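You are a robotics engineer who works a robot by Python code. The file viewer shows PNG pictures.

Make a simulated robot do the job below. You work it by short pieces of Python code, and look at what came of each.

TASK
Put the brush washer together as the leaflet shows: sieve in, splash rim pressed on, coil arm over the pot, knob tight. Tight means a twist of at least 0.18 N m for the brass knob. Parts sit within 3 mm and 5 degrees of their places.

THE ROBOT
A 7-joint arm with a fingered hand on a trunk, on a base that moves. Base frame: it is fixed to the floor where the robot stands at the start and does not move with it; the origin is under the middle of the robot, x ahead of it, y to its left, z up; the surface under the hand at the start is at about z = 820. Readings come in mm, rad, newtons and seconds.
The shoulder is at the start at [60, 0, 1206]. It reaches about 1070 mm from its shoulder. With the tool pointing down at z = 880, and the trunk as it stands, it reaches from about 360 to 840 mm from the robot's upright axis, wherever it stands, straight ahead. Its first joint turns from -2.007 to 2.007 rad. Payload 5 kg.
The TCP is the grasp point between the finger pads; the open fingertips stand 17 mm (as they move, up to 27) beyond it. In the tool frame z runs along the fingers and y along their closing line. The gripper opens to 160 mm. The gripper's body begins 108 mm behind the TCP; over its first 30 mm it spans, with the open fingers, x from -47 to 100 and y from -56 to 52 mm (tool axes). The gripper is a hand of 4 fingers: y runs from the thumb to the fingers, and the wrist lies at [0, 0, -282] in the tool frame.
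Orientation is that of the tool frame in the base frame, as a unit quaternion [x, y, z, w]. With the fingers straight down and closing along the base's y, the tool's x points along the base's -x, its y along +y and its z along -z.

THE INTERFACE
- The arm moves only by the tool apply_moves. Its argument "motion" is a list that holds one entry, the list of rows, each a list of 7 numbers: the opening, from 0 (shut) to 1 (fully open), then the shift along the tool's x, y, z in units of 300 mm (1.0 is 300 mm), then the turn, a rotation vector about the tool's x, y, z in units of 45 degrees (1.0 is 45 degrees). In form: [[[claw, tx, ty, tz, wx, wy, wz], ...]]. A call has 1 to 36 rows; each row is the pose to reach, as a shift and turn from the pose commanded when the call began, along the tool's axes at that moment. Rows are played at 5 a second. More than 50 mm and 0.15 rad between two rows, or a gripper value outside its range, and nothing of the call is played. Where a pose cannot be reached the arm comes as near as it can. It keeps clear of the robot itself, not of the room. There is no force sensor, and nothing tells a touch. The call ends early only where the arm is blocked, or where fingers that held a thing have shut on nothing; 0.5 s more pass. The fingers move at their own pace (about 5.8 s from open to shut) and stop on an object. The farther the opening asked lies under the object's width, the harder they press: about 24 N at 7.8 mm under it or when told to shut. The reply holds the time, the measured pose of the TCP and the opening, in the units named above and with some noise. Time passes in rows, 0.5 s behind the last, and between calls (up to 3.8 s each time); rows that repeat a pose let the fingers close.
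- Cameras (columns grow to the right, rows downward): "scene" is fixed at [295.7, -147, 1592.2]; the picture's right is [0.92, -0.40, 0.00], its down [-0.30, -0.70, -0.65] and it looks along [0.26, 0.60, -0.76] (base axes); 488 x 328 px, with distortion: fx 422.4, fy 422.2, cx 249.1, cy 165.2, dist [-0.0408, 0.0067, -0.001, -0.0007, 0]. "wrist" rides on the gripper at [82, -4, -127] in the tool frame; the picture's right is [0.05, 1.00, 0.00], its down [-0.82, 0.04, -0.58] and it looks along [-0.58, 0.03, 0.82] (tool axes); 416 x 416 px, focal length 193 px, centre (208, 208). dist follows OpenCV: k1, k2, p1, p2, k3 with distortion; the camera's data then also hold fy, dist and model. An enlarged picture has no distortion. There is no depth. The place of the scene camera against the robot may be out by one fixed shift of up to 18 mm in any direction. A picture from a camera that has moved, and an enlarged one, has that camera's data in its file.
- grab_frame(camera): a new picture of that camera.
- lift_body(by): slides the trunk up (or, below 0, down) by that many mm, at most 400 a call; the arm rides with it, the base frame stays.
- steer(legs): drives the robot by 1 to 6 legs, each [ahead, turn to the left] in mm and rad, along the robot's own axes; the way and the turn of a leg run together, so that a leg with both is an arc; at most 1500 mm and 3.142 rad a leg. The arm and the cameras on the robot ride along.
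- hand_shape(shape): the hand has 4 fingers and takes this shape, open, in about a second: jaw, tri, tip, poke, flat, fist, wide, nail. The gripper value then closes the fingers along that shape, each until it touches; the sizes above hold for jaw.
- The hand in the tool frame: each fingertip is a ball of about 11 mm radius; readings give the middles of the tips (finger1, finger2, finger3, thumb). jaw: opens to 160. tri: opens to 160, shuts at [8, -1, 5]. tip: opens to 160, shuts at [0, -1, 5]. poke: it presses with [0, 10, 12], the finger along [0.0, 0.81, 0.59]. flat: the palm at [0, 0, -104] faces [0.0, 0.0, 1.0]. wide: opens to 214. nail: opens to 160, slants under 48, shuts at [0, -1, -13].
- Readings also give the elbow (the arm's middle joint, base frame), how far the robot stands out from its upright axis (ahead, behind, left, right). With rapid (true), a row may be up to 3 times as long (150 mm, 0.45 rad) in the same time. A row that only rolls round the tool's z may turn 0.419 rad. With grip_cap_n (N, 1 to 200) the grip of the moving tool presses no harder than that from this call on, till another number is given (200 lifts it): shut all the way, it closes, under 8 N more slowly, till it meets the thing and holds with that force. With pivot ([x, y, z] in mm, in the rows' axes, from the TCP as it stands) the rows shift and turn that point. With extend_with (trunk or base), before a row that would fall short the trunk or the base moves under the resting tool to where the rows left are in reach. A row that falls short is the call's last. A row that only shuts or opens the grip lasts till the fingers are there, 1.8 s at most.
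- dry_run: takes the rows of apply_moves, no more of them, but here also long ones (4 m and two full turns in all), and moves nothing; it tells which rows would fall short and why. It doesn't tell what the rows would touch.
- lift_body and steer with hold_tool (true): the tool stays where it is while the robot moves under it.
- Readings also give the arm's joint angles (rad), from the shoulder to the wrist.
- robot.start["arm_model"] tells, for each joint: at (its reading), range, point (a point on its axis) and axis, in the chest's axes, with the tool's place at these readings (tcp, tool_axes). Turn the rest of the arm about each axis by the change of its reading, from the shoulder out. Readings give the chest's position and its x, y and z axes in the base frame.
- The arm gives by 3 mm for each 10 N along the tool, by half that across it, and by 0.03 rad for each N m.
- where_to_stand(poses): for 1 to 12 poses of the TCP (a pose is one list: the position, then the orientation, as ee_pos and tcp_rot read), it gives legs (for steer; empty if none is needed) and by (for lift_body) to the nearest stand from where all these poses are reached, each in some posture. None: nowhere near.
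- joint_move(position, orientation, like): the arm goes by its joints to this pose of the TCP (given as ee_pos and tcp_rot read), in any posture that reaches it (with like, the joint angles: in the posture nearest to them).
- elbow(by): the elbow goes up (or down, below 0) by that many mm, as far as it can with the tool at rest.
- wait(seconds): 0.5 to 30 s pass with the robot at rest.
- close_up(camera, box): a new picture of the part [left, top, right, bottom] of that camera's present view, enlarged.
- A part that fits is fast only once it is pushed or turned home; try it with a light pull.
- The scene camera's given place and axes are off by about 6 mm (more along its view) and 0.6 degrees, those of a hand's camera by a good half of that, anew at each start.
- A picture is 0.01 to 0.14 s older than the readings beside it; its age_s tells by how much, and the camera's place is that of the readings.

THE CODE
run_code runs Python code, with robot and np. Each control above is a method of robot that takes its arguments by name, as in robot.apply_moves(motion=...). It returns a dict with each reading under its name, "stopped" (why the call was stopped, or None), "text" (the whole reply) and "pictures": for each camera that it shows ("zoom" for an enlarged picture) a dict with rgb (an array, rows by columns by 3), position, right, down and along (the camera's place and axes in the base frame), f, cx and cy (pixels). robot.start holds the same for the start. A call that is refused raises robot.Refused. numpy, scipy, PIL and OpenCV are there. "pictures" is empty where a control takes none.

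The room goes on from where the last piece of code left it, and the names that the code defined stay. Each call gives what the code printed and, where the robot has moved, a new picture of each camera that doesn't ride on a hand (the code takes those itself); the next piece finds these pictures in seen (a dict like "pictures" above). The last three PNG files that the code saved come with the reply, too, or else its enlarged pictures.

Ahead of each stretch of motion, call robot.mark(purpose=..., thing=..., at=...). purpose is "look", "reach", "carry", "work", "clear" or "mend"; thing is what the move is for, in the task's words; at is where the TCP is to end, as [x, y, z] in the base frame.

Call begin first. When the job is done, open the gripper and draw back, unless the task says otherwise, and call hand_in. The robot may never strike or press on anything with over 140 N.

Request:
begin()

```text
The code runs in /workdir/runs/start0.
time: 0.0
ee_pos: [372.1, 445.7, 1136.3]
tcp_rot: [-0.001, 1.0, 0.0, 0.0]
grip_width: 160.0
shape: jaw
fingertips: [[30.1, 89.8, 7.3], [-0.2, 90.1, 7.4], [-29.9, 89.2, 7.3], [-0.3, -91.9, 3.8]]
joint angles: [-0.644, 0.382, 0.396, 1.665, -0.532, 1.328, -0.86]
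elbow: [193.9, 118.0, 1549.8]
trunk travel left (down, up): [-815.0, 175.0]
robot x, y, heading: [2.5, 2.4, 0.002]
stands out: [439.0, 302.0, 548.0, 345.0]
chest position: [-0.6, 0.4, 1205.5]
chest axes: [[1.0, 0.0, 0.0], [0.0, 1.0, -0.0002], [0.0, 0.0002, 1.0]]
at 0 s; pictures: scene
```

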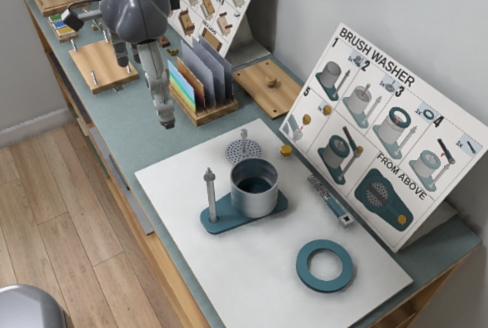

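```python
from PIL import Image
import json
print({k:v for k,v in robot.start.items() if k not in('pictures',)})
p=robot.start['pictures']['scene']
print({k:v for k,v in p.items() if k!='rgb'})
def save(pic,name,scale=1):
    im=Image.fromarray(np.asarray(pic['rgb'] if isinstance(pic,dict) else pic).astype(np.uint8))
    if scale!=1: im=im.resize((int(im.width*scale),int(im.height*scale)),Image.LANCZOS)
    im.save(name)
z1=robot.close_up(camera='scene',box=[275,15,488,255])['pictures']['zoom']
print(z1['rgb'].shape,{k:v for k,v in z1.items() if k!='rgb'})
save(z1,'a.png',2)
z2=robot.close_up(camera='scene',box=[180,110,380,300])['pictures']['zoom']
save(z2,'b.png',2)
w=robot.grab_frame(camera='wrist')['pictures']['wrist']
save(w,'c.png',2)
```

```text
{'stopped': None, 'text': 'time: 0.0\nee_pos: [372.1, 445.7, 1136.3]\ntcp_rot: [-0.001, 1.0, 0.0, 0.0]\ngrip_width: 160.0\nshape: jaw\nfingertips: [[30.1, 89.8, 7.3], [-0.2, 90.1, 7.4], [-29.9, 89.2, 7.3], [-0.3, -91.9, 3.8]]\njoint angles: [-0.644, 0.382, 0.396, 1.665, -0.532, 1.328, -0.86]\nelbow: [193.9, 118.0, 1549.8]\ntrunk travel left (down, up): [-815.0, 175.0]\nrobot x, y, heading: [2.5, 2.4, 0.002]\nstands out: [439.0, 302.0, 548.0, 345.0]\nchest position: [-0.6, 0.4, 1205.5]\nchest axes: [[1.0, 0.0, 0.0], [0.0, 1.0, -0.0002], [0.0, 0.0002, 1.0]]', 'time': 0.0, 'ee_pos': [372.1, 445.7, 1136.3], 'tcp_rot': [-0.001, 1.0, 0.0, 0.0], 'grip_width': 160.0, 'shape': 'jaw', 'fingertips': [[30.1, 89.8, 7.3], [-0.2, 90.1, 7.4], [-29.9, 89.2, 7.3], [-0.3, -91.9, 3.8]], 'joint angles': [-0.644, 0.382, 0.396, 1.665, -0.532, 1.328, -0.86], 'elbow': [193.9, 118.0, 1549.8], 'trunk travel left (down, up)': [-815.0, 175.0], 'robot x, y, heading': [2.5, 2.4, 0.002], 'stands out': [439.0, 302.0, 548.0, 345.0], 'chest position': [-0.6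, 0.4, 1205.5], 'chest axes': [[1.0, 0.0, 0.0], [0.0, 1.0, -0.0002], [0.0, 0.0002, 1.0]], 'arm_model': {'at': [-0.64438, 0.38205, 0.39584, 1.66452, -0.5325, 1.32889, -0.86115], 'range': [[-1.95477, 1.95477], [-0.31416, 2.70526], [-2.56563, 2.56563], [0.03491, 2.56563], [-2.86234, 2.86234], [-2.86234, 2.86234], [-3.00197, 3.00197]], 'point': [[60.0, -0.2, -99.9], [60.0, -0.2, 0.1], [94.5, 25.7, 107.8], [193.1, 118.8, 345.5], [259.7, 231.1, 326.8], [372.8, 444.5, 212.1], [372.8, 444.5, 142.1]], 'axis': [[0.0, 0.0002, -1.0], [-0.6008, 0.7994, 0.0001], [0.298, 0.2237, 0.928], [-0.8404, 0.5226, 0.1438], [0.4229, 0.7981, -0.4291], [-0.5644, 0.6573, -0.4994], [-0.0002, 0.001, -1.0]], 'slides': [False, False, False, False, False, False, False], 'tcp': [372.7, 444.7, -69.7], 'tool_axes': [[-1.0, -0.0002, 0.0002], [-0.0002, 1.0, 0.001], [-0.0002, 0.001, -1.0]]}}
{'position': array([ 295.7, -147. , 1592.2]), 'right': array([ 0.9182, -0.396 ,  0.    ]), 'down': array([-0.3013, -0.6986, -0.649 ]), 'along': array([ 0.257 ,  0.596 , -0.7608]), 'f': 422.4, 'cx': 249.1, 'cy': 165.2, 'fy': 422.2, 'dist': array([-0.0408,  0.0067, -0.001 , -0.0007,  0.    ]), 'model': 'radial', 'age_s': 0.069}
(327, 488, 3) {'position': array([ 295.7, -147. , 1592.2]), 'right': array([ 0.9182, -0.396 ,  0.    ]), 'down': array([-0.3013, -0.6986, -0.649 ]), 'along': array([ 0.257 ,  0.596 , -0.7608]), 'f': 566.5, 'cx': 146.9, 'cy': 204.7, 'age_s': 0.069}
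at 0 s; pictures: a.png, b.png, c.png
```

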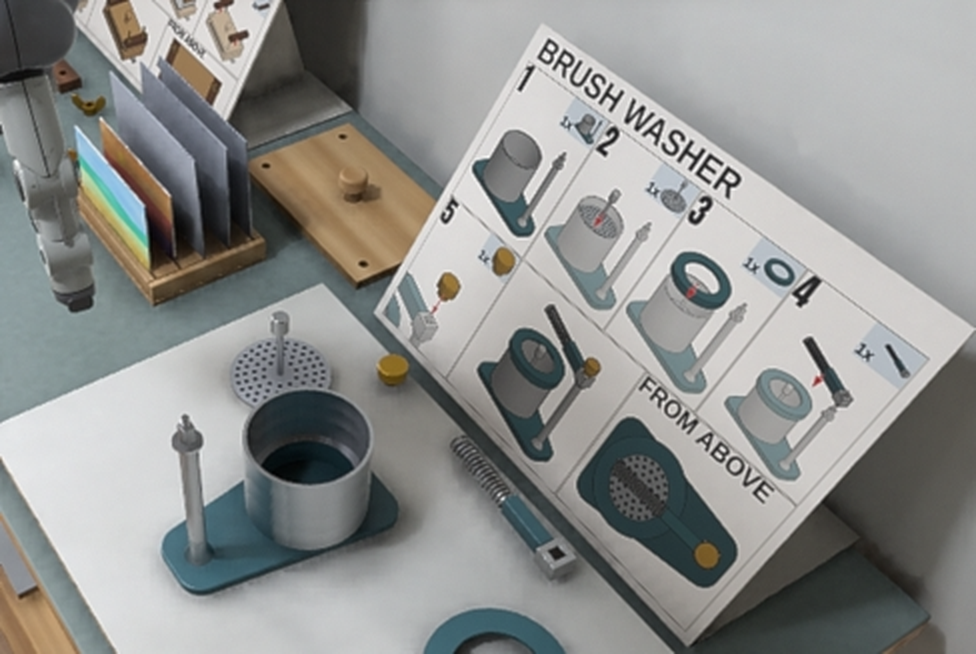

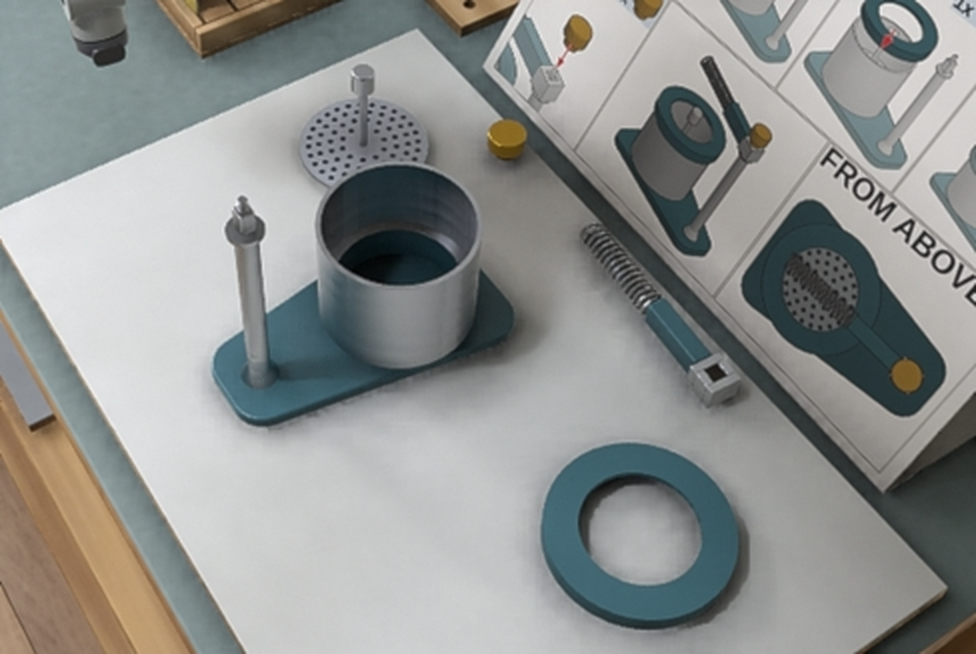

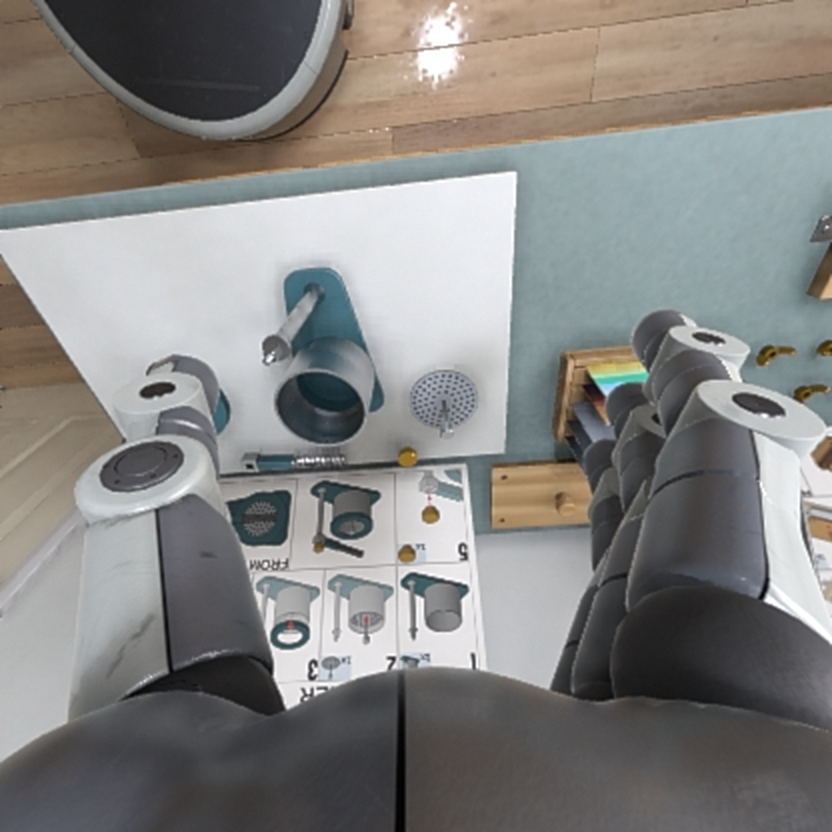

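```python
def zoom(cam,box,name=None,scale=2):
    z=robot.close_up(camera=cam,box=[int(b) for b in box])['pictures']['zoom']
    if name: save(z,name,scale)
    return z
w0=w
zoom('scene',[300,40,420,120],'a.png')
zoom('scene',[365,90,485,200],'b.png')
zoom('scene',[275,95,425,235],'c.png')
```

```text
at 0 s; pictures: a.png, b.png, c.png
```

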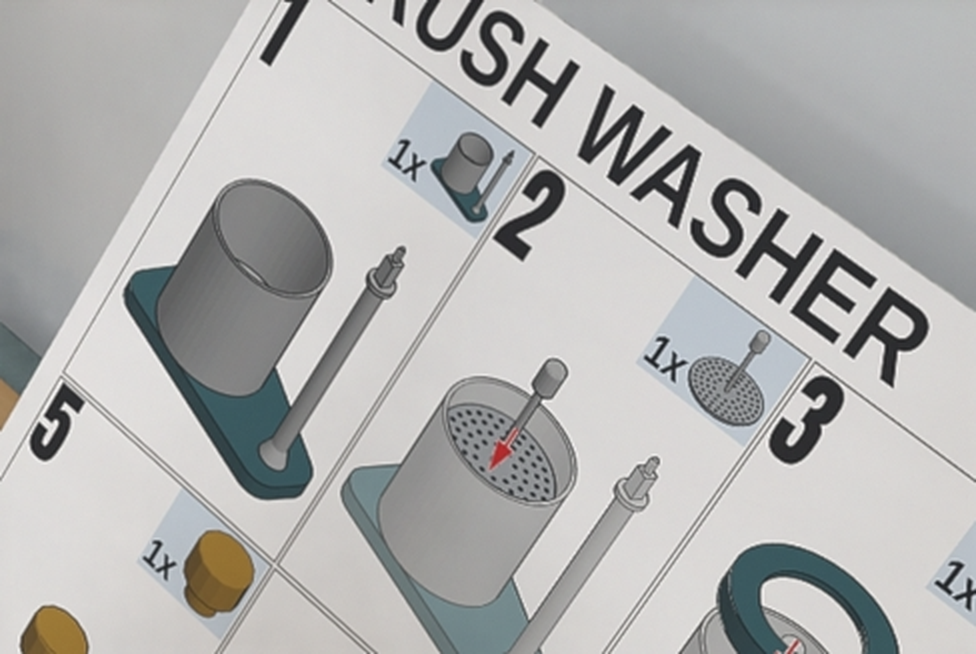

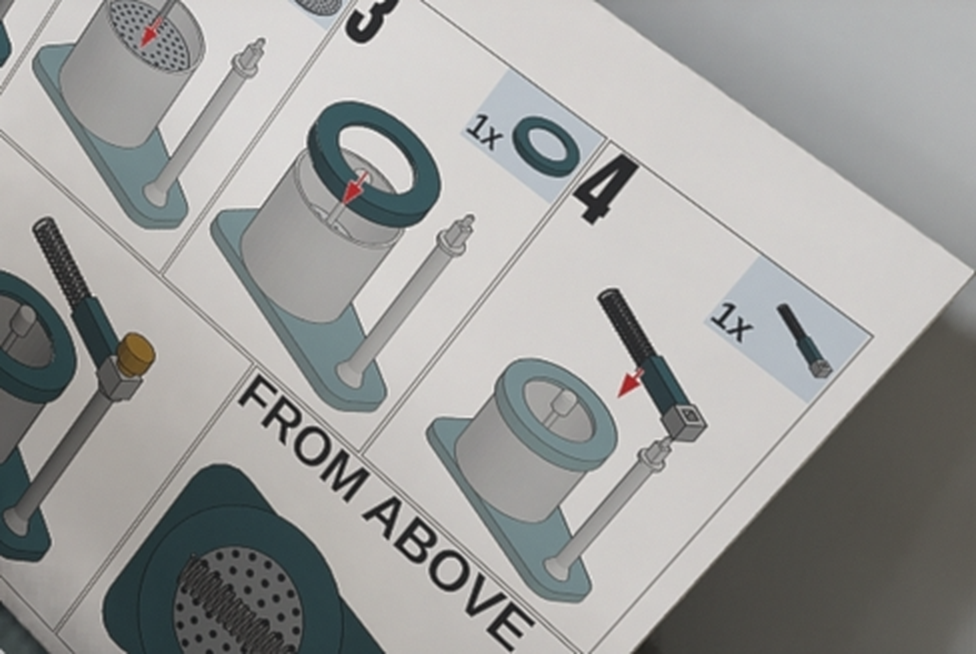

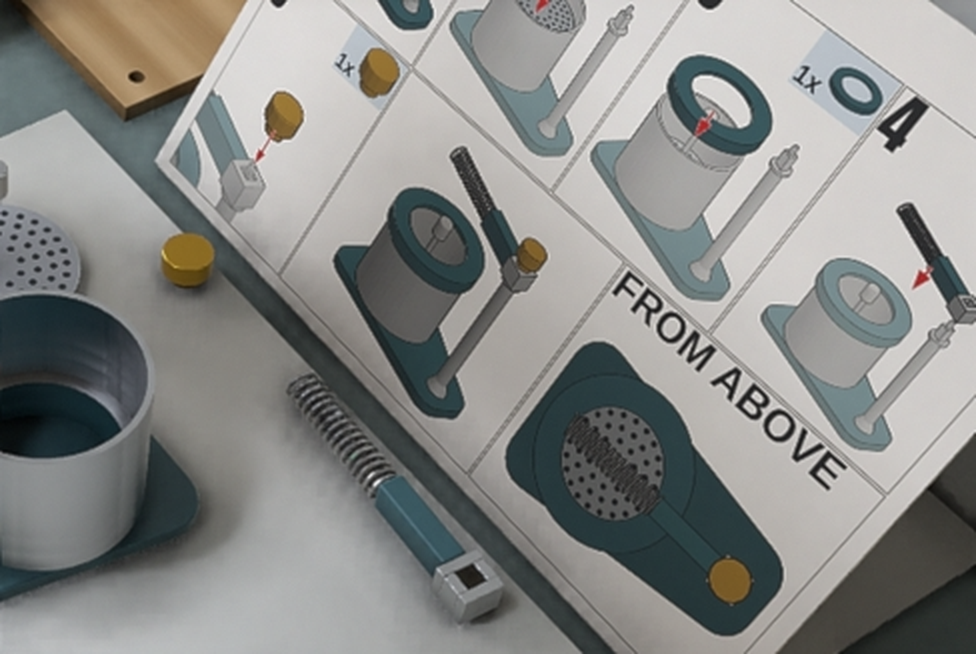

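```python
S={}
S['post']=zoom('scene',[170,160,290,240],'a.png')
S['sieve']=zoom('scene',[215,120,305,180],'b.png')
S['arm']=zoom('scene',[285,170,375,230],'c.png')
for k in S: print(k,{a:b for a,b in S[k].items() if a!='rgb'},S[k]['rgb'].shape)
```

```text
post {'position': array([ 295.7, -147. , 1592.2]), 'right': array([ 0.9182, -0.396 ,  0.    ]), 'down': array([-0.3013, -0.6986, -0.649 ]), 'along': array([ 0.257 ,  0.596 , -0.7608]), 'f': 1713.5, 'cx': 321.6, 'cy': 22.0, 'age_s': 0.069} (327, 488, 3)
sieve {'position': array([ 295.7, -147. , 1592.2]), 'right': array([ 0.9182, -0.396 ,  0.    ]), 'down': array([-0.3013, -0.6986, -0.649 ]), 'along': array([ 0.257 ,  0.596 , -0.7608]), 'f': 2288.0, 'cx': 184.7, 'cy': 246.1, 'age_s': 0.069} (327, 488, 3)
arm {'position': array([ 295.7, -147. , 1592.2]), 'right': array([ 0.9182, -0.396 ,  0.    ]), 'down': array([-0.3013, -0.6986, -0.649 ]), 'along': array([ 0.257 ,  0.596 , -0.7608]), 'f': 2273.1, 'cx': -193.2, 'cy': -24.7, 'age_s': 0.069} (327, 488, 3)
at 0 s; pictures: a.png, b.png, c.png
```

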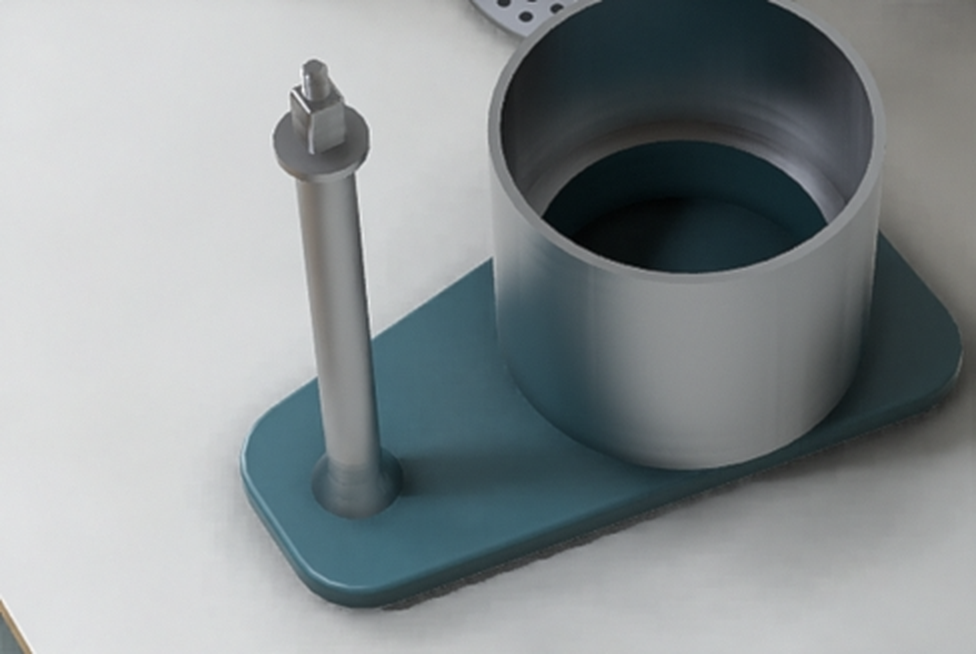

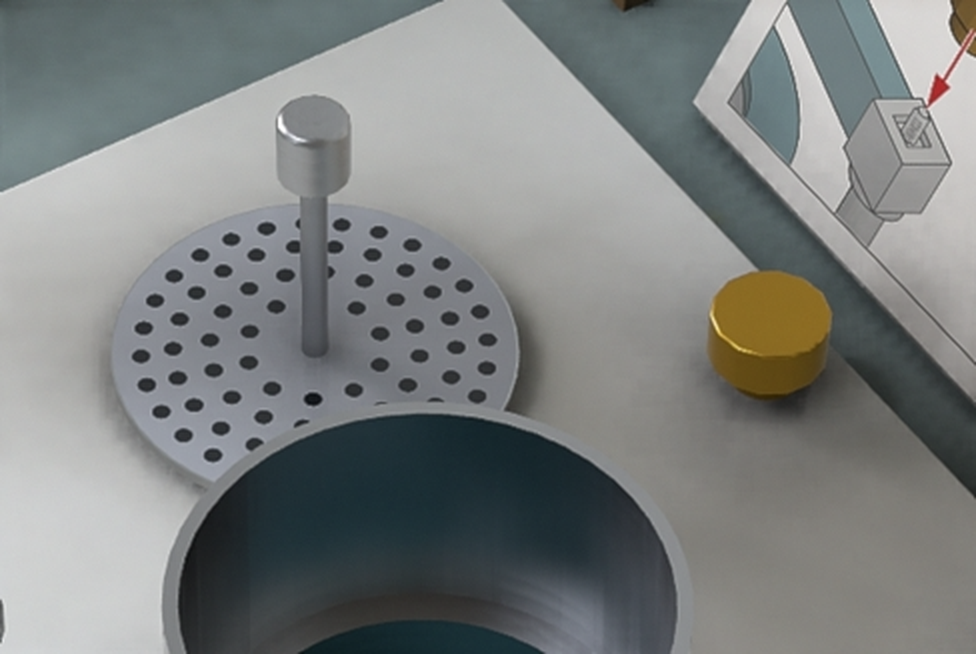

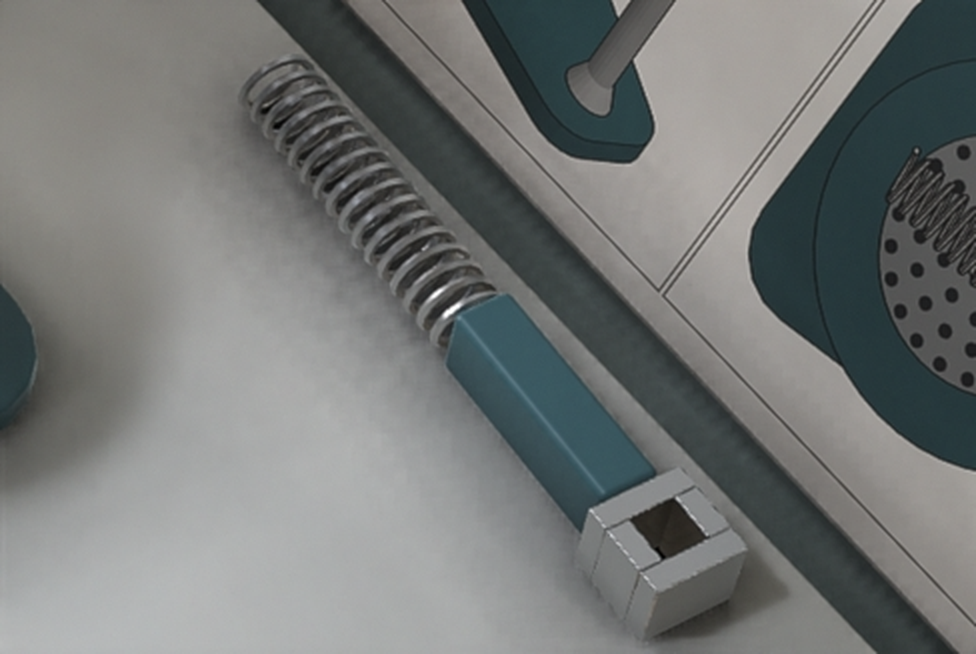

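```python
W={}
W['post']=zoom('wrist',[115,125,215,225],'a.png')
W['sieve']=zoom('wrist',[180,170,250,240],'b.png')
W['arm']=zoom('wrist',[112,192,182,262],'c.png')
for k in W: print(k,{a:b for a,b in W[k].items() if a!='rgb'},W[k]['rgb'].shape)
print({a:b for a,b in w0.items() if a!='rgb'})
```

```text
post {'position': array([ 290.7,  440.7, 1263.7]), 'right': array([-5.210e-02,  9.987e-01,  6.000e-04]), 'down': array([0.8159, 0.0423, 0.5766]), 'along': array([ 0.5758,  0.0306, -0.817 ]), 'f': 801.0, 'cx': 386.9, 'cy': 345.3, 'age_s': 0.027} (416, 416, 3)
sieve {'position': array([ 290.7,  440.7, 1263.7]), 'right': array([-5.210e-02,  9.987e-01,  6.000e-04]), 'down': array([0.8159, 0.0423, 0.5766]), 'along': array([ 0.5758,  0.0306, -0.817 ]), 'f': 1144.3, 'cx': 166.4, 'cy': 225.8, 'age_s': 0.027} (416, 416, 3)
arm {'position': array([ 290.7,  440.7, 1263.7]), 'right': array([-5.210e-02,  9.987e-01,  6.000e-04]), 'down': array([0.8159, 0.0423, 0.5766]), 'along': array([ 0.5758,  0.0306, -0.817 ]), 'f': 1144.3, 'cx': 570.5, 'cy': 95.1, 'age_s': 0.027} (416, 416, 3)
{'position': array([ 290.7,  440.7, 1263.7]), 'right': array([-5.210e-02,  9.987e-01,  6.000e-04]), 'down': array([0.8159, 0.0423, 0.5766]), 'along': array([ 0.5758,  0.0306, -0.817 ]), 'f': 192.6, 'cx': 208.0, 'cy': 208.0, 'age_s': 0.027}
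at 0 s; pictures: a.png, b.png, c.png
```

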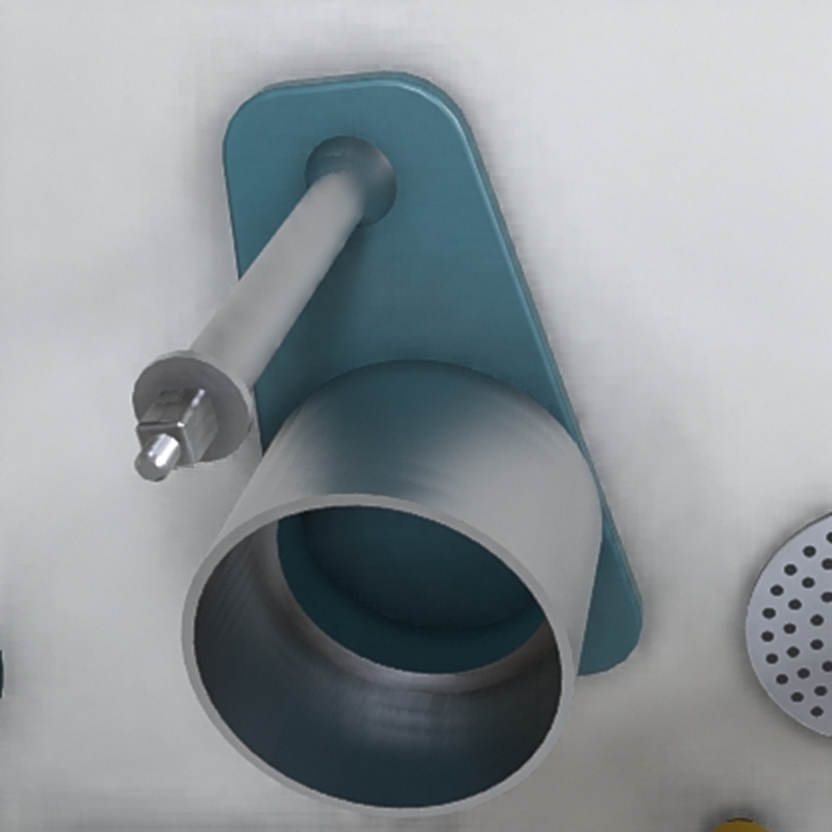

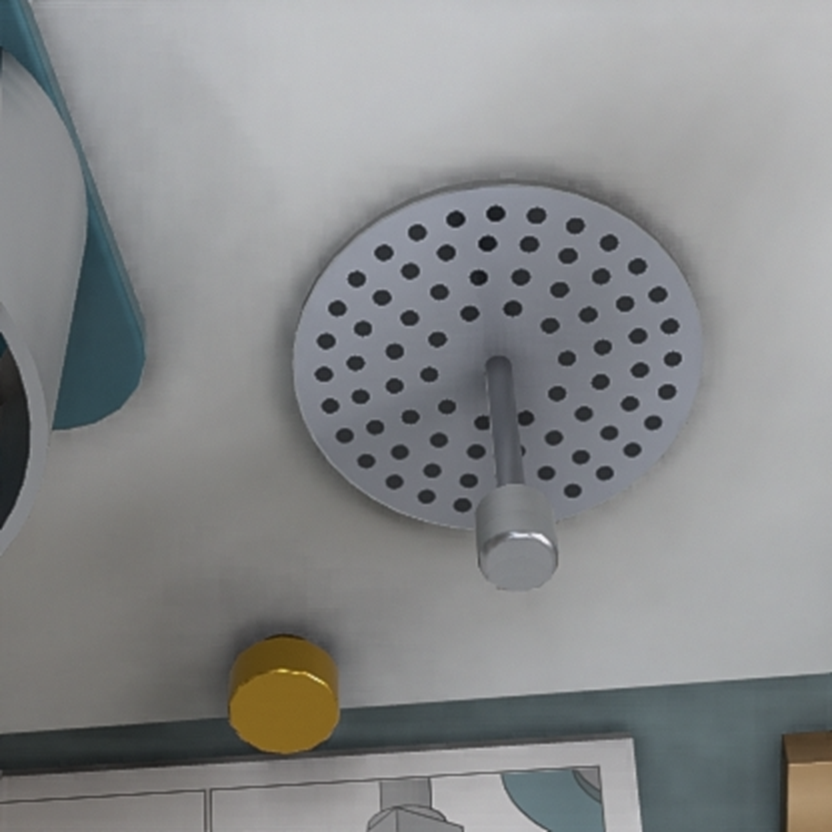

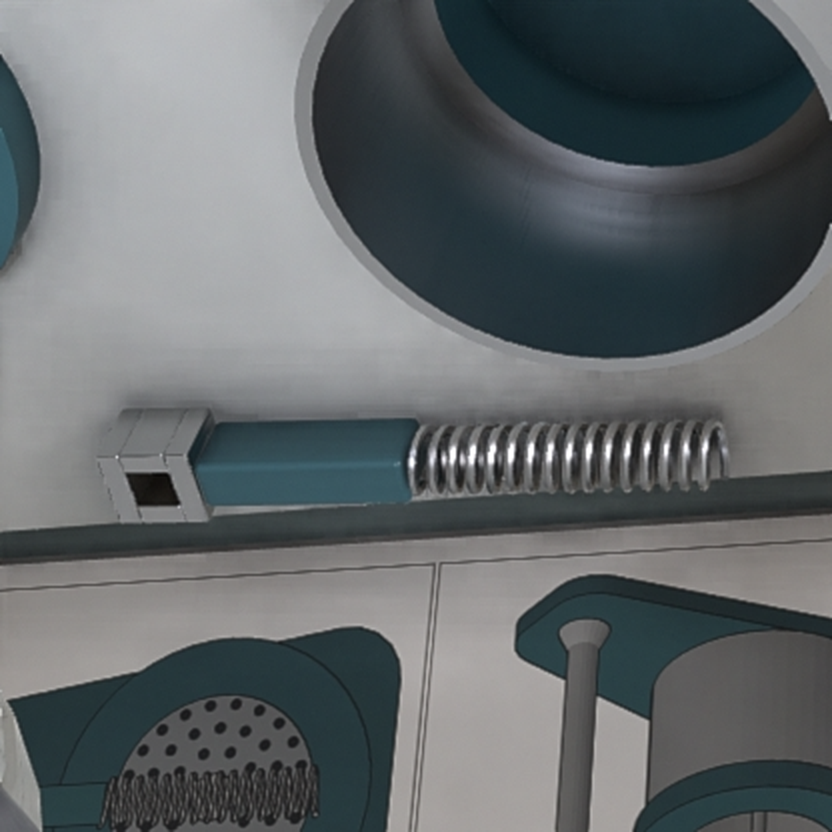

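```python
import cv2
from scipy.spatial.transform import Rotation as Rot
from scipy.optimize import least_squares
def ray(p,u,v,s=2):
    u=u/s;v=v/s
    x=(u-p['cx'])/p['f']; y=(v-p['cy'])/p.get('fy',p['f'])
    if 'dist' in p:
        x,y=cv2.undistortPoints(np.array([[[x,y]]],float),np.eye(3),np.array(p['dist']))[0,0]
    d=np.array(p['along'])+x*np.array(p['right'])+y*np.array(p['down'])
    return np.array(p['position'],float),d/np.linalg.norm(d)
def proj(p,X,s=2):
    X=np.atleast_2d(X)-np.array(p['position'])
    z=X@np.array(p['along']); x=X@np.array(p['right'])/z; y=X@np.array(p['down'])/z
    if 'dist' in p:
        k1,k2,p1,p2,k3=p['dist']; r2=x*x+y*y; g=1+k1*r2+k2*r2*r2
        x,y=x*g+2*p1*x*y+p2*(r2+2*x*x), y*g+p1*(r2+2*y*y)+2*p2*x*y
    return np.stack([x*p['f']+p['cx'],y*p.get('fy',p['f'])+p['cy']],-1)*s
def tri(*rs):
    A=np.zeros((3,3));b=np.zeros(3)
    for o,d in rs:
        M=np.eye(3)-np.outer(d,d);A+=M;b+=M@o
    X=np.linalg.solve(A,b)
    return X,[round(float(np.linalg.norm(np.cross(X-o,d))),1) for o,d in rs]
def onz(r,z):
    o,d=r; return o+d*(z-o[2])/d[2]
np.set_printoptions(precision=1,suppress=True)
pairs={
'stud top':((S['post'],314,68),(W['post'],152,466)),
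'post foot':((S['post'],357,482),(W['post'],351,180)),
'sieve top':((S['sieve'],313,118),(W['sieve'],518,563)),
'sieve foot':((S['sieve'],315,349),(W['sieve'],498,364)),
'knob top':((S['sieve'],770,313),(W['sieve'],284,710)),
'hole':((S['arm'],668,527),(W['arm'],152,489)),
'blk c1':((S['arm'],682,467),(W['arm'],211,520)),
'blk c2':((S['arm'],748,550),(W['arm'],120,522)),
'blk c3':((S['arm'],657,592),(W['arm'],97,457)),
'blk c4':((S['arm'],590,508),(W['arm'],189,455)),
'leaf corner':((S['sieve'],694,102),(W['sieve'],634,738)),
'bar end1':((S['arm'],508,294),(W['arm'],410,500)),
'bar end2':((S['arm'],458,318),(W['arm'],404,461)),
}
for k,(a,b) in pairs.items():
    print(k,*tri(ray(*a),ray(*b)))
```

```text
stud top [ 426.   336.3 1006. ] [2.7, 2.7]
post foot [426.2 335.9 839.6] [4.0, 4.0]
sieve top [559.4 489.7 911.1] [3.8, 3.8]
sieve foot [560.  490.3 838.2] [4.3, 4.3]
knob top [649.8 446.9 854.6] [3.9, 3.9]
hole [678.9 220.5 850.7] [3.2, 3.2]
blk c1 [689.6 232.2 849.3] [3.4, 3.4]
blk c2 [690.7 210.2 850.1] [3.4, 3.4]
blk c3 [669.5 209.  850. ] [3.4, 3.4]
blk c4 [668.  230.9 849.6] [3.5, 3.5]
leaf corner [676.1 535.7 829.7] [4.6, 4.6]
bar end1 [679.7 282.  849.8] [3.5, 3.5]
bar end2 [668.3 281.6 848.3] [3.6, 3.6]
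at 0 s; pictures: none, as the robot has not moved
```

```python
S['ring']=zoom('scene',[280,235,370,295],'a.png')
S['pot']=zoom('scene',[209,155,299,215],'b.png')
S['stud']=zoom('scene',[170,150,250,204],'c.png')
s0=robot.start['pictures']['scene']
for k,(u,v) in {'matA':(259,118.5),'matB':(134,172),'matC':(412,281),'leafBR':(394,253),'rackFL':(195,126),'rackFR':(238,108)}.items():
    print(k,onz(ray(s0,u,v,1),832))
print(tri(ray(s0,259,118.5,1),ray(w0,505,453)))
print(tri(ray(s0,134,172,1),ray(w0,516,171)))
# leaflet: knob icon in step 5, digit 1
print(tri(ray(z1,502,260),ray(w0,407,553)))
print(tri(ray(z1,448,286),ray(w0,430,515)))
print(tri(ray(z1,590,368),ray(w0,318,547)))
print(tri(ray(z1,526,77),ray(w0,470,660)))
print(tri(ray(z1,700,211),ray(w0,313,666)))
```

```text
matA [639.8 585.6 832. ]
matB [297.  535.8 832. ]
matC [725.   53.3 832. ]
leafBR [729. 118. 832.]
rackFL [477.3 625.3 832. ]
rackFR [604.9 645.1 832. ]
(array([642.1, 585.2, 838.8]), [5.8, 5.8])
(array([301.7, 536.3, 832. ]), [4.8, 4.8])
(array([748.9, 451.6, 938. ]), [2.2, 2.2])
(array([718.7, 481.9, 894.2]), [3.5, 3.5])
(array([760. , 325.7, 923.7]), [3.3, 3.3])
(array([ 800.3,  533.6, 1052.2]), [0.6, 0.6])
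(array([ 834.2,  338.8, 1047.8]), [0.8, 0.8])
at 0 s; pictures: a.png, b.png, c.png
```

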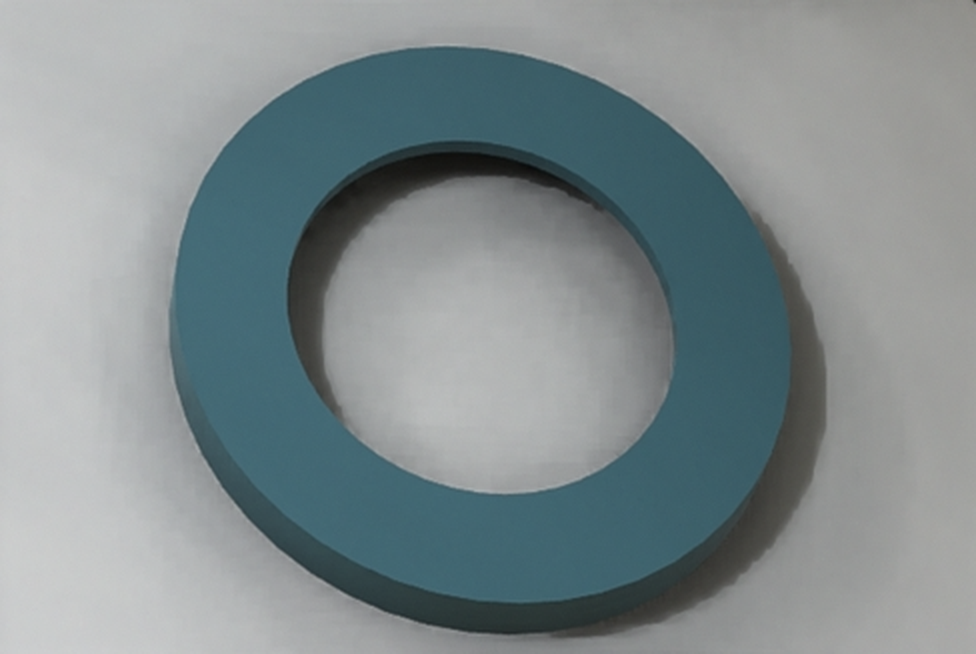

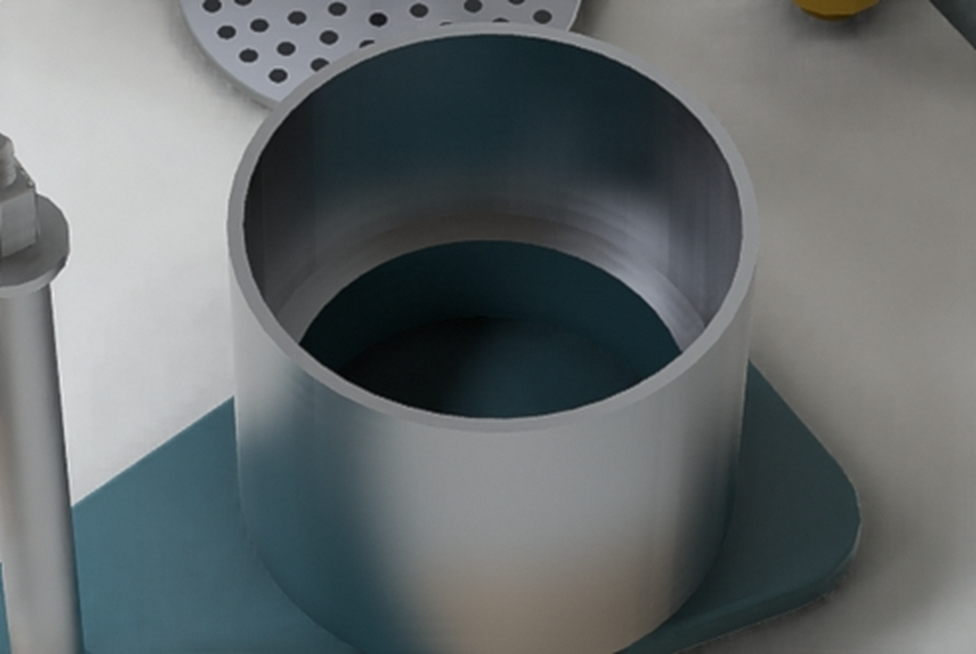

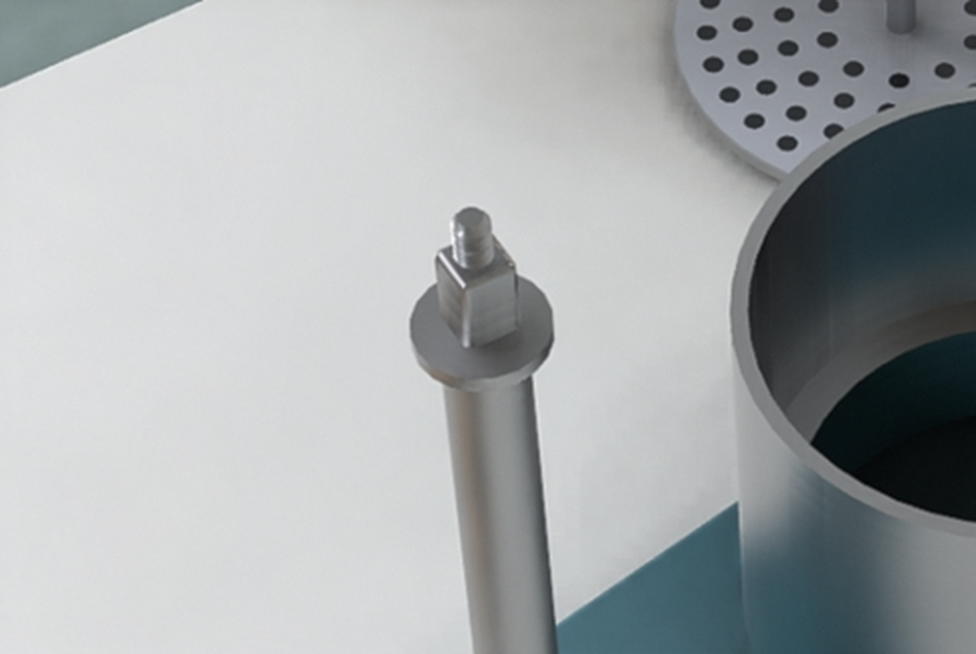

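```python
np.set_printoptions(precision=4,suppress=True)
for i in range(4):
    r=robot.grab_frame(camera='wrist'); p=r['pictures']['wrist']
    print(r['text'][:300].replace('\n',' | ')); print(p['position'],p['right'],p['down'],p['along'])
R0=np.diag([-1.,1,-1])
def Ryaw(deg): return Rot.from_euler('z',deg,degrees=True).as_matrix()@R0
def q(R): return Rot.from_matrix(R).as_quat().tolist()
poses=[[560,490,900]+q(Ryaw(0)),[530,360,930]+q(Ryaw(0)),[580,150,845]+q(Ryaw(0)),[676,256,845]+q(Ryaw(90)),[676,256,845]+q(Ryaw(-90)),[650,447,850]+q(Ryaw(0)),[426,336,1010]+q(Ryaw(0))]
for P in poses: print(P[:3],robot.where_to_stand(poses=[P])['text'])
print(robot.where_to_stand(poses=poses)['text'])
```

```text
taken
[ 290.7  440.7 1263.7] [-0.0521  0.9987  0.0006] [0.8159 0.0423 0.5766] [ 0.5758  0.0306 -0.817 ]
taken
[ 290.7  440.7 1263.7] [-0.0521  0.9987  0.0006] [0.8159 0.0423 0.5766] [ 0.5758  0.0306 -0.817 ]
taken
[ 290.7  440.7 1263.7] [-0.0521  0.9987  0.0006] [0.8159 0.0423 0.5766] [ 0.5758  0.0306 -0.817 ]
taken
[ 290.7  440.7 1263.7] [-0.0521  0.9987  0.0006] [0.8159 0.0423 0.5766] [ 0.5758  0.0306 -0.817 ]
[560, 490, 900] legs: [[0.0, -1.571], [-150.0, 0.0], [0.0, 1.571]]
by: 0.0
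[530, 360, 930] legs: []
by: 0.0
[580, 150, 845] legs: []
by: 0.0
[676, 256, 845] legs: [[0.0, -1.571], [-150.0, 0.0], [0.0, 1.571]]
by: 0.0
[676, 256, 845] legs: [[0.0, -1.571], [-150.0, 0.0], [0.0, 1.571]]
by: 0.0
[650, 447, 850] legs: [[0.0, -1.571], [-225.0, 0.0], [0.0, 1.571]]
by: 0.0
[426, 336, 1010] legs: []
by: 0.0
legs: [[0.0, -1.571], [-225.0, 0.0], [0.0, 1.571]]
by: 0.0
at 0 s; pictures: scene
```

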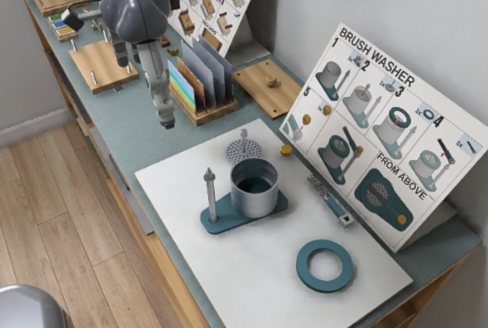

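```python
from scipy.spatial.transform import Slerp
cmdP=np.array([372.1,445.7,1136.3]); cmdR=Rot.from_quat([-0.0005,1,0,0]).as_matrix(); cmdG=1.0
def torow(P,R,g,P0=None,Rr=None):
    P0=cmdP if P0 is None else P0; Rr=cmdR if Rr is None else Rr
    t=Rr.T@(np.array(P,float)-P0)/300
    w=Rot.from_matrix(Rr.T@R).as_rotvec()/(np.pi/4)
    return [float(g)]+t.tolist()+w.tolist()
def dry(way):
    return robot.dry_run(motion=[[torow(P,R,0.3) for P,R in way]])['text']
print(dry([([560,490,980],Ryaw(0)),([560,490,890],Ryaw(0)),([560,490,1020],Ryaw(0)),([530,360,1020],Ryaw(0)),([530,360,920],Ryaw(0)),([530,360,1020],Ryaw(0)),([580,150,950],Ryaw(0)),([580,150,835],Ryaw(0))]))
for y in (95,-85):
    print(y,dry([([530,360,1020],Ryaw(0)),([676,256,950],Ryaw(y)),([676,256,840],Ryaw(y)),([676,256,1020],Ryaw(y)),([460,342,1020],Ryaw(y-85)),([460,342,980],Ryaw(y-85))]))
for y in (0,30,-30,60):
    print(y,dry([([530,360,1020],Ryaw(0)),([650,447,950],Ryaw(y)),([650,447,840],Ryaw(y)),([650,447,1030],Ryaw(y)),([426,336,1030],Ryaw(90)),([426,336,1005],Ryaw(90)),([426,336,1005],Ryaw(0)),([426,336,1005],Ryaw(-90))]))
```

```text
every row is in reach
fingertips at the last pose, as now bent (base frame): [[550.0, 239.0, 828.0], [580.0, 239.0, 828.0], [610.0, 239.0, 828.0], [580.0, 57.0, 830.0]]
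95 every row is in reach
fingertips at the last pose, as now bent (base frame): [[415.0, 425.0, 973.0], [445.0, 430.0, 973.0], [475.0, 435.0, 973.0], [476.0, 251.0, 976.0]]
-85 every row is in reach
fingertips at the last pose, as now bent (base frame): [[506.0, 258.0, 973.0], [476.0, 253.0, 973.0], [447.0, 248.0, 973.0], [445.0, 432.0, 976.0]]
0 every row is in reach
fingertips at the last pose, as now bent (base frame): [[517.0, 365.0, 998.0], [517.0, 335.0, 998.0], [517.0, 305.0, 998.0], [335.0, 335.0, 1001.0]]
30 every row is in reach
fingertips at the last pose, as now bent (base frame): [[517.0, 365.0, 998.0], [517.0, 335.0, 998.0], [517.0, 305.0, 998.0], [335.0, 335.0, 1001.0]]
-30 every row is in reach
fingertips at the last pose, as now bent (base frame): [[517.0, 365.0, 998.0], [517.0, 335.0, 998.0], [517.0, 305.0, 998.0], [335.0, 335.0, 1001.0]]
60 every row is in reach
fingertips at the last pose, as now bent (base frame): [[517.0, 365.0, 998.0], [517.0, 335.0, 998.0], [517.0, 305.0, 998.0], [335.0, 335.0, 1001.0]]
at 0 s; pictures: scene
```

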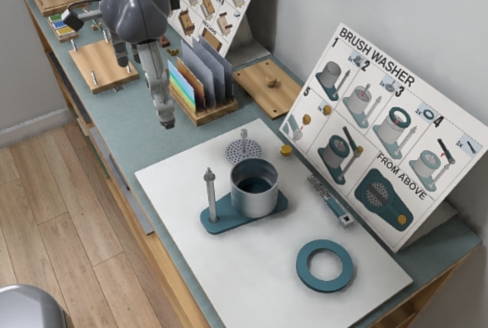

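```python
S['hand0']=zoom('scene',[95,45,230,135],'a.png')
W['stud']=zoom('wrist',[115,130,185,200],'b.png')
W['pot']=zoom('wrist',[128,160,198,230],'c.png')
W['leaf1']=zoom('wrist',[175,230,245,300])
W['leaf2']=zoom('wrist',[115,230,185,300])
W['leaf3']=zoom('wrist',[130,275,200,345])
W['leaf4']=zoom('wrist',[175,275,245,345])
W['wide']=zoom('wrist',[100,120,310,330])
S['leaf1']=zoom('scene',[275,95,365,155])
S['leaf2']=zoom('scene',[345,170,435,230])
S['leaf3']=zoom('scene',[305,125,395,185])
```

```text
at 0 s; pictures: a.png, b.png, c.png
```

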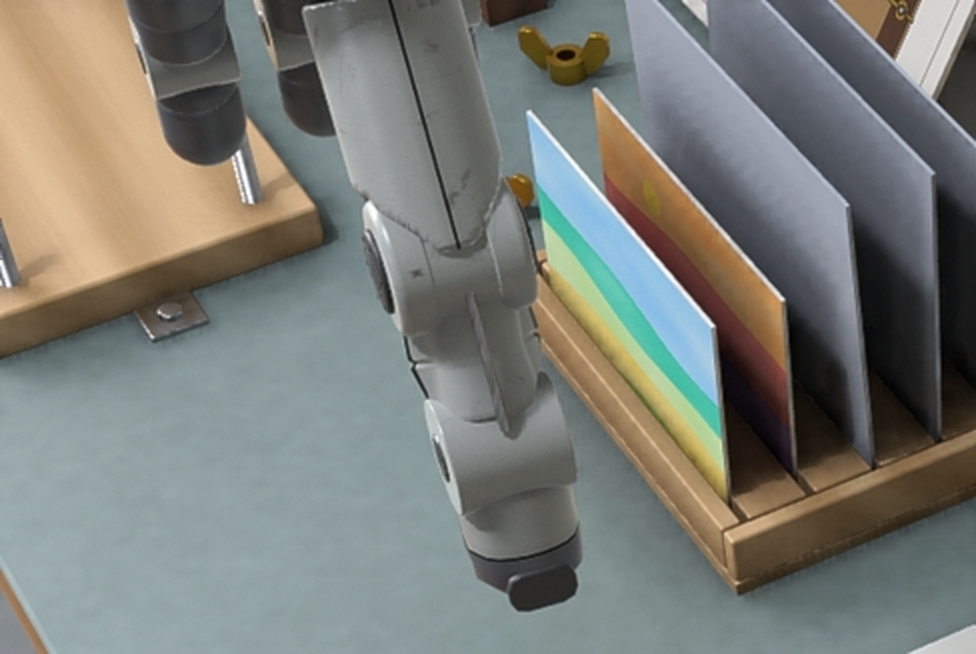

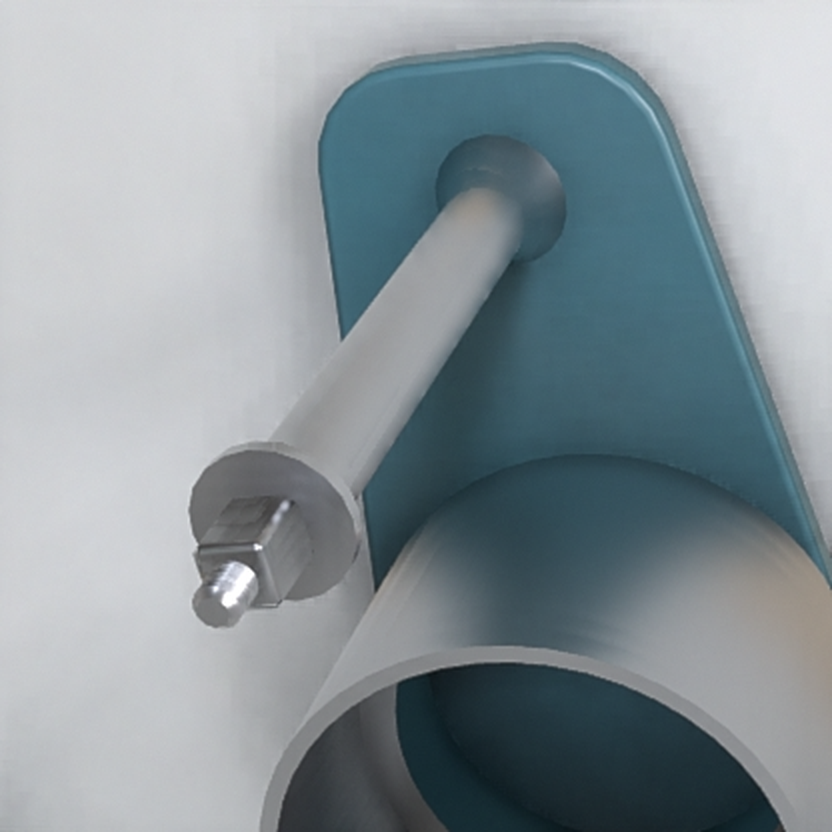

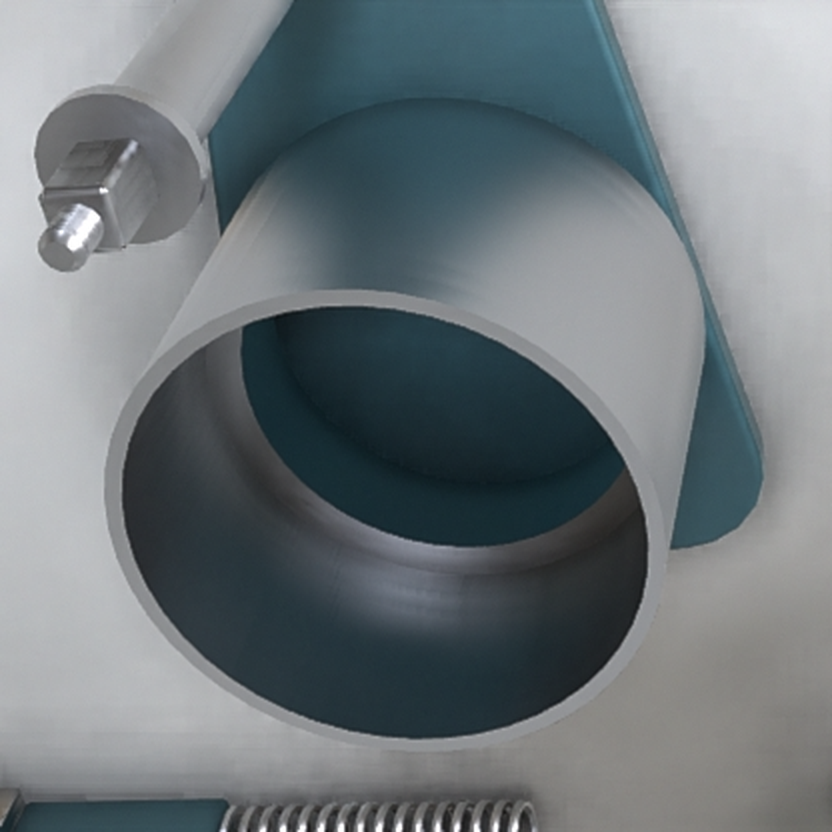

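```python
np.set_printoptions(precision=2,suppress=True)
LOG=[]
def show(r):
    global last
    last=r
    Rm=Rot.from_quat(r['tcp_rot']).as_matrix()
    print('stopped',r['stopped'],'t',r['time'],'pos',r['ee_pos'],'err',np.array(r['ee_pos'])-cmdP,'roterr(deg,base)',np.degrees(Rot.from_matrix(Rm@cmdR.T).as_rotvec()),'w',r['grip_width'])
    print('  tips',r['fingertips'],'q',r['joint angles'],'chest',r['chest position'])
    LOG.append((cmdP.copy(),cmdR.copy(),{k:v for k,v in r.items() if k!='pictures'}))
def play(poses,**kw):
    global cmdP,cmdR,cmdG
    rows=[torow(P,R,g) for P,R,g in poses]
    r=robot.apply_moves(motion=[rows],**kw)
    cmdP=np.array(poses[-1][0],float);cmdR=poses[-1][1].copy();cmdG=poses[-1][2]
    show(r)
    if r['stopped']: print(r['text'])
    return r
def path(way,g=None,n=None,v=35,w=0.12,blend=25,rot_span=(0,1)):
    """smooth path through points; way: list of points, last item (P,R)"""
    Pend,Rend=way[-1]
    pts=[cmdP]+[np.array(p,float) for p in way[:-1]]+[np.array(Pend,float)]
    dense=[pts[0]]
    for i in range(1,len(pts)-1):
        a,b,c=pts[i-1],pts[i],pts[i+1]
        d=min(blend,np.linalg.norm(b-a)/2,np.linalg.norm(c-b)/2)
        p0=b+(a-b)/np.linalg.norm(a-b)*d;p1=b+(c-b)/np.linalg.norm(c-b)*d
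        for t in np.linspace(0,1,12): dense.append((1-t)**2*p0+2*t*(1-t)*b+t*t*p1)
    dense.append(pts[-1]);dense=np.array(dense)
    s=np.r_[0,np.cumsum(np.linalg.norm(np.diff(dense,axis=0),axis=1))];L=s[-1]
    rv=Rot.from_matrix(Rend@cmdR.T).as_rotvec();A=np.linalg.norm(rv)/(rot_span[1]-rot_span[0])
    N=max(int(np.ceil(1.5*L/v)),int(np.ceil(1.5*A/w)),2,n or 0)
    out=[]
    for k in range(1,N+1):
        t=k/N;e=3*t*t-2*t**3
        P=np.array([np.interp(e*L,s,dense[:,j]) for j in range(3)])
        er=np.clip((e-rot_span[0])/(rot_span[1]-rot_span[0]),0,1)
        out.append((P,Rot.from_rotvec(rv*er).as_matrix()@cmdR,cmdG if g is None else g))
    return out
robot.mark(purpose='reach',thing='sieve',at=[559,490,895])
r=robot.hand_shape(shape='tip');show(r)
r=play(path([([558,490,960],Ryaw(-55))],g=45/160,n=19))
print(r['pictures'].keys())
w1=robot.grab_frame(camera='wrist')['pictures']['wrist'];save(w1,'a.png',2);r1=r
```

```text
stopped None t 0.9 pos [372.1, 445.7, 1136.3] err [0. 0. 0.] roterr(deg,base) [0.   0.   0.06] w 160.0
  tips [[29.7, 124.9, -13.9], [-0.2, 90.1, 7.4], [-29.9, 123.5, -14.5], [-0.5, -92.8, 3.8]] q [-0.644, 0.382, 0.396, 1.665, -0.532, 1.328, -0.86] chest [-0.5, 0.4, 1205.5]
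stopped None t 5.0 pos [559.4, 489.3, 959.4] err [ 1.4 -0.7 -0.6] roterr(deg,base) [0.   0.   0.08] w 44.3
  tips [[29.5, 125.4, -14.9], [0.2, 32.0, 6.1], [-30.0, 125.0, -15.3], [-0.1, -34.3, 3.8]] q [-0.705, 0.949, 0.131, 1.138, -0.466, 1.248, -0.12] chest [-0.5, 0.4, 1205.5]
dict_keys([])
at 5 s; pictures: scene, a.png
```

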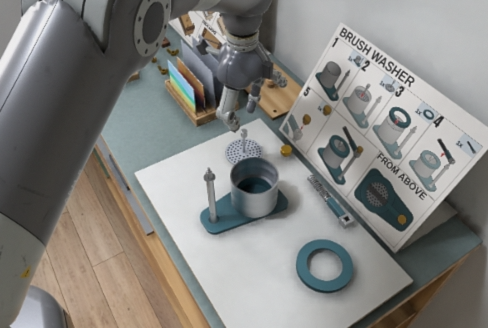

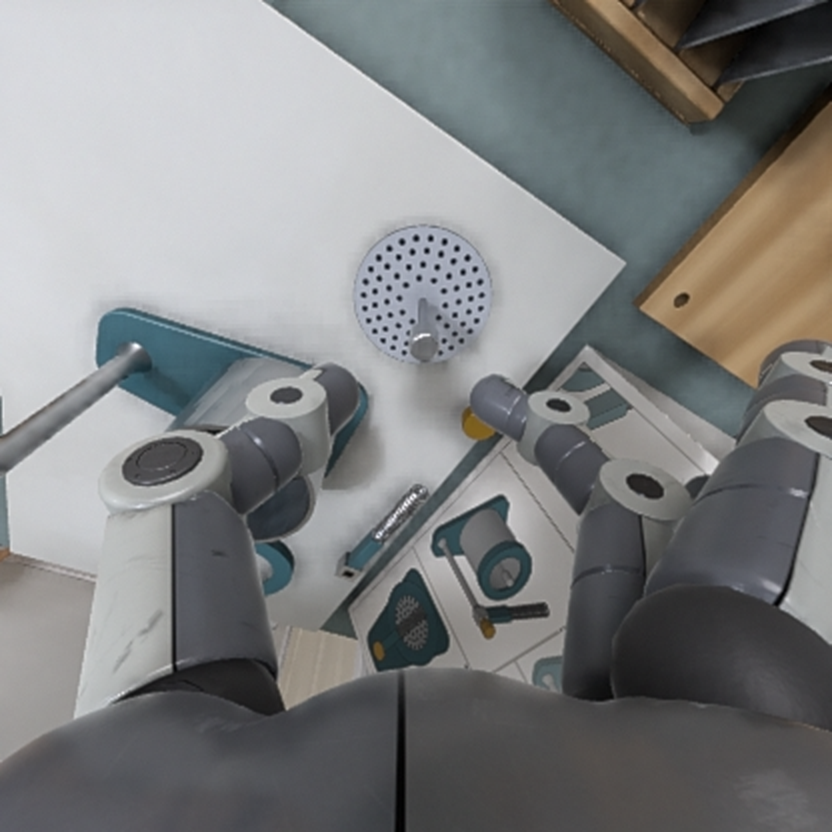

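```python
W1={}
W1['sieve']=zoom('wrist',[172,108,252,188],'a.png')
W1['tips']=zoom('wrist',[140,130,290,280],'b.png')
W1['corner']=zoom('wrist',[270,115,360,205])
W1['arm']=zoom('wrist',[160,230,230,300])
W1['leaf']=zoom('wrist',[180,240,280,340])
W1['foot']=zoom('wrist',[35,145,105,215])
S['hand1']=zoom('scene',[195,85,300,155],'c.png')
print({a:b for a,b in w1.items() if a!='rgb'})
print(tri(ray(W['sieve'],518,563),ray(w1,424,346)),tri(ray(W['sieve'],498,364),ray(w1,423,302)))
```

```text
{'position': array([ 508. ,  553.1, 1086.8]), 'right': array([ 0.79,  0.62, -0.  ]), 'down': array([ 0.5 , -0.64,  0.58]), 'along': array([ 0.36, -0.45, -0.82]), 'f': 192.6, 'cx': 208.0, 'cy': 208.0, 'age_s': 0.043}
(array([561.27, 491.45, 913.63]), [0.7, 0.7]) (array([562.13, 491.01, 843.25]), [0.5, 0.5])
at 5 s; pictures: a.png, b.png, c.png
```

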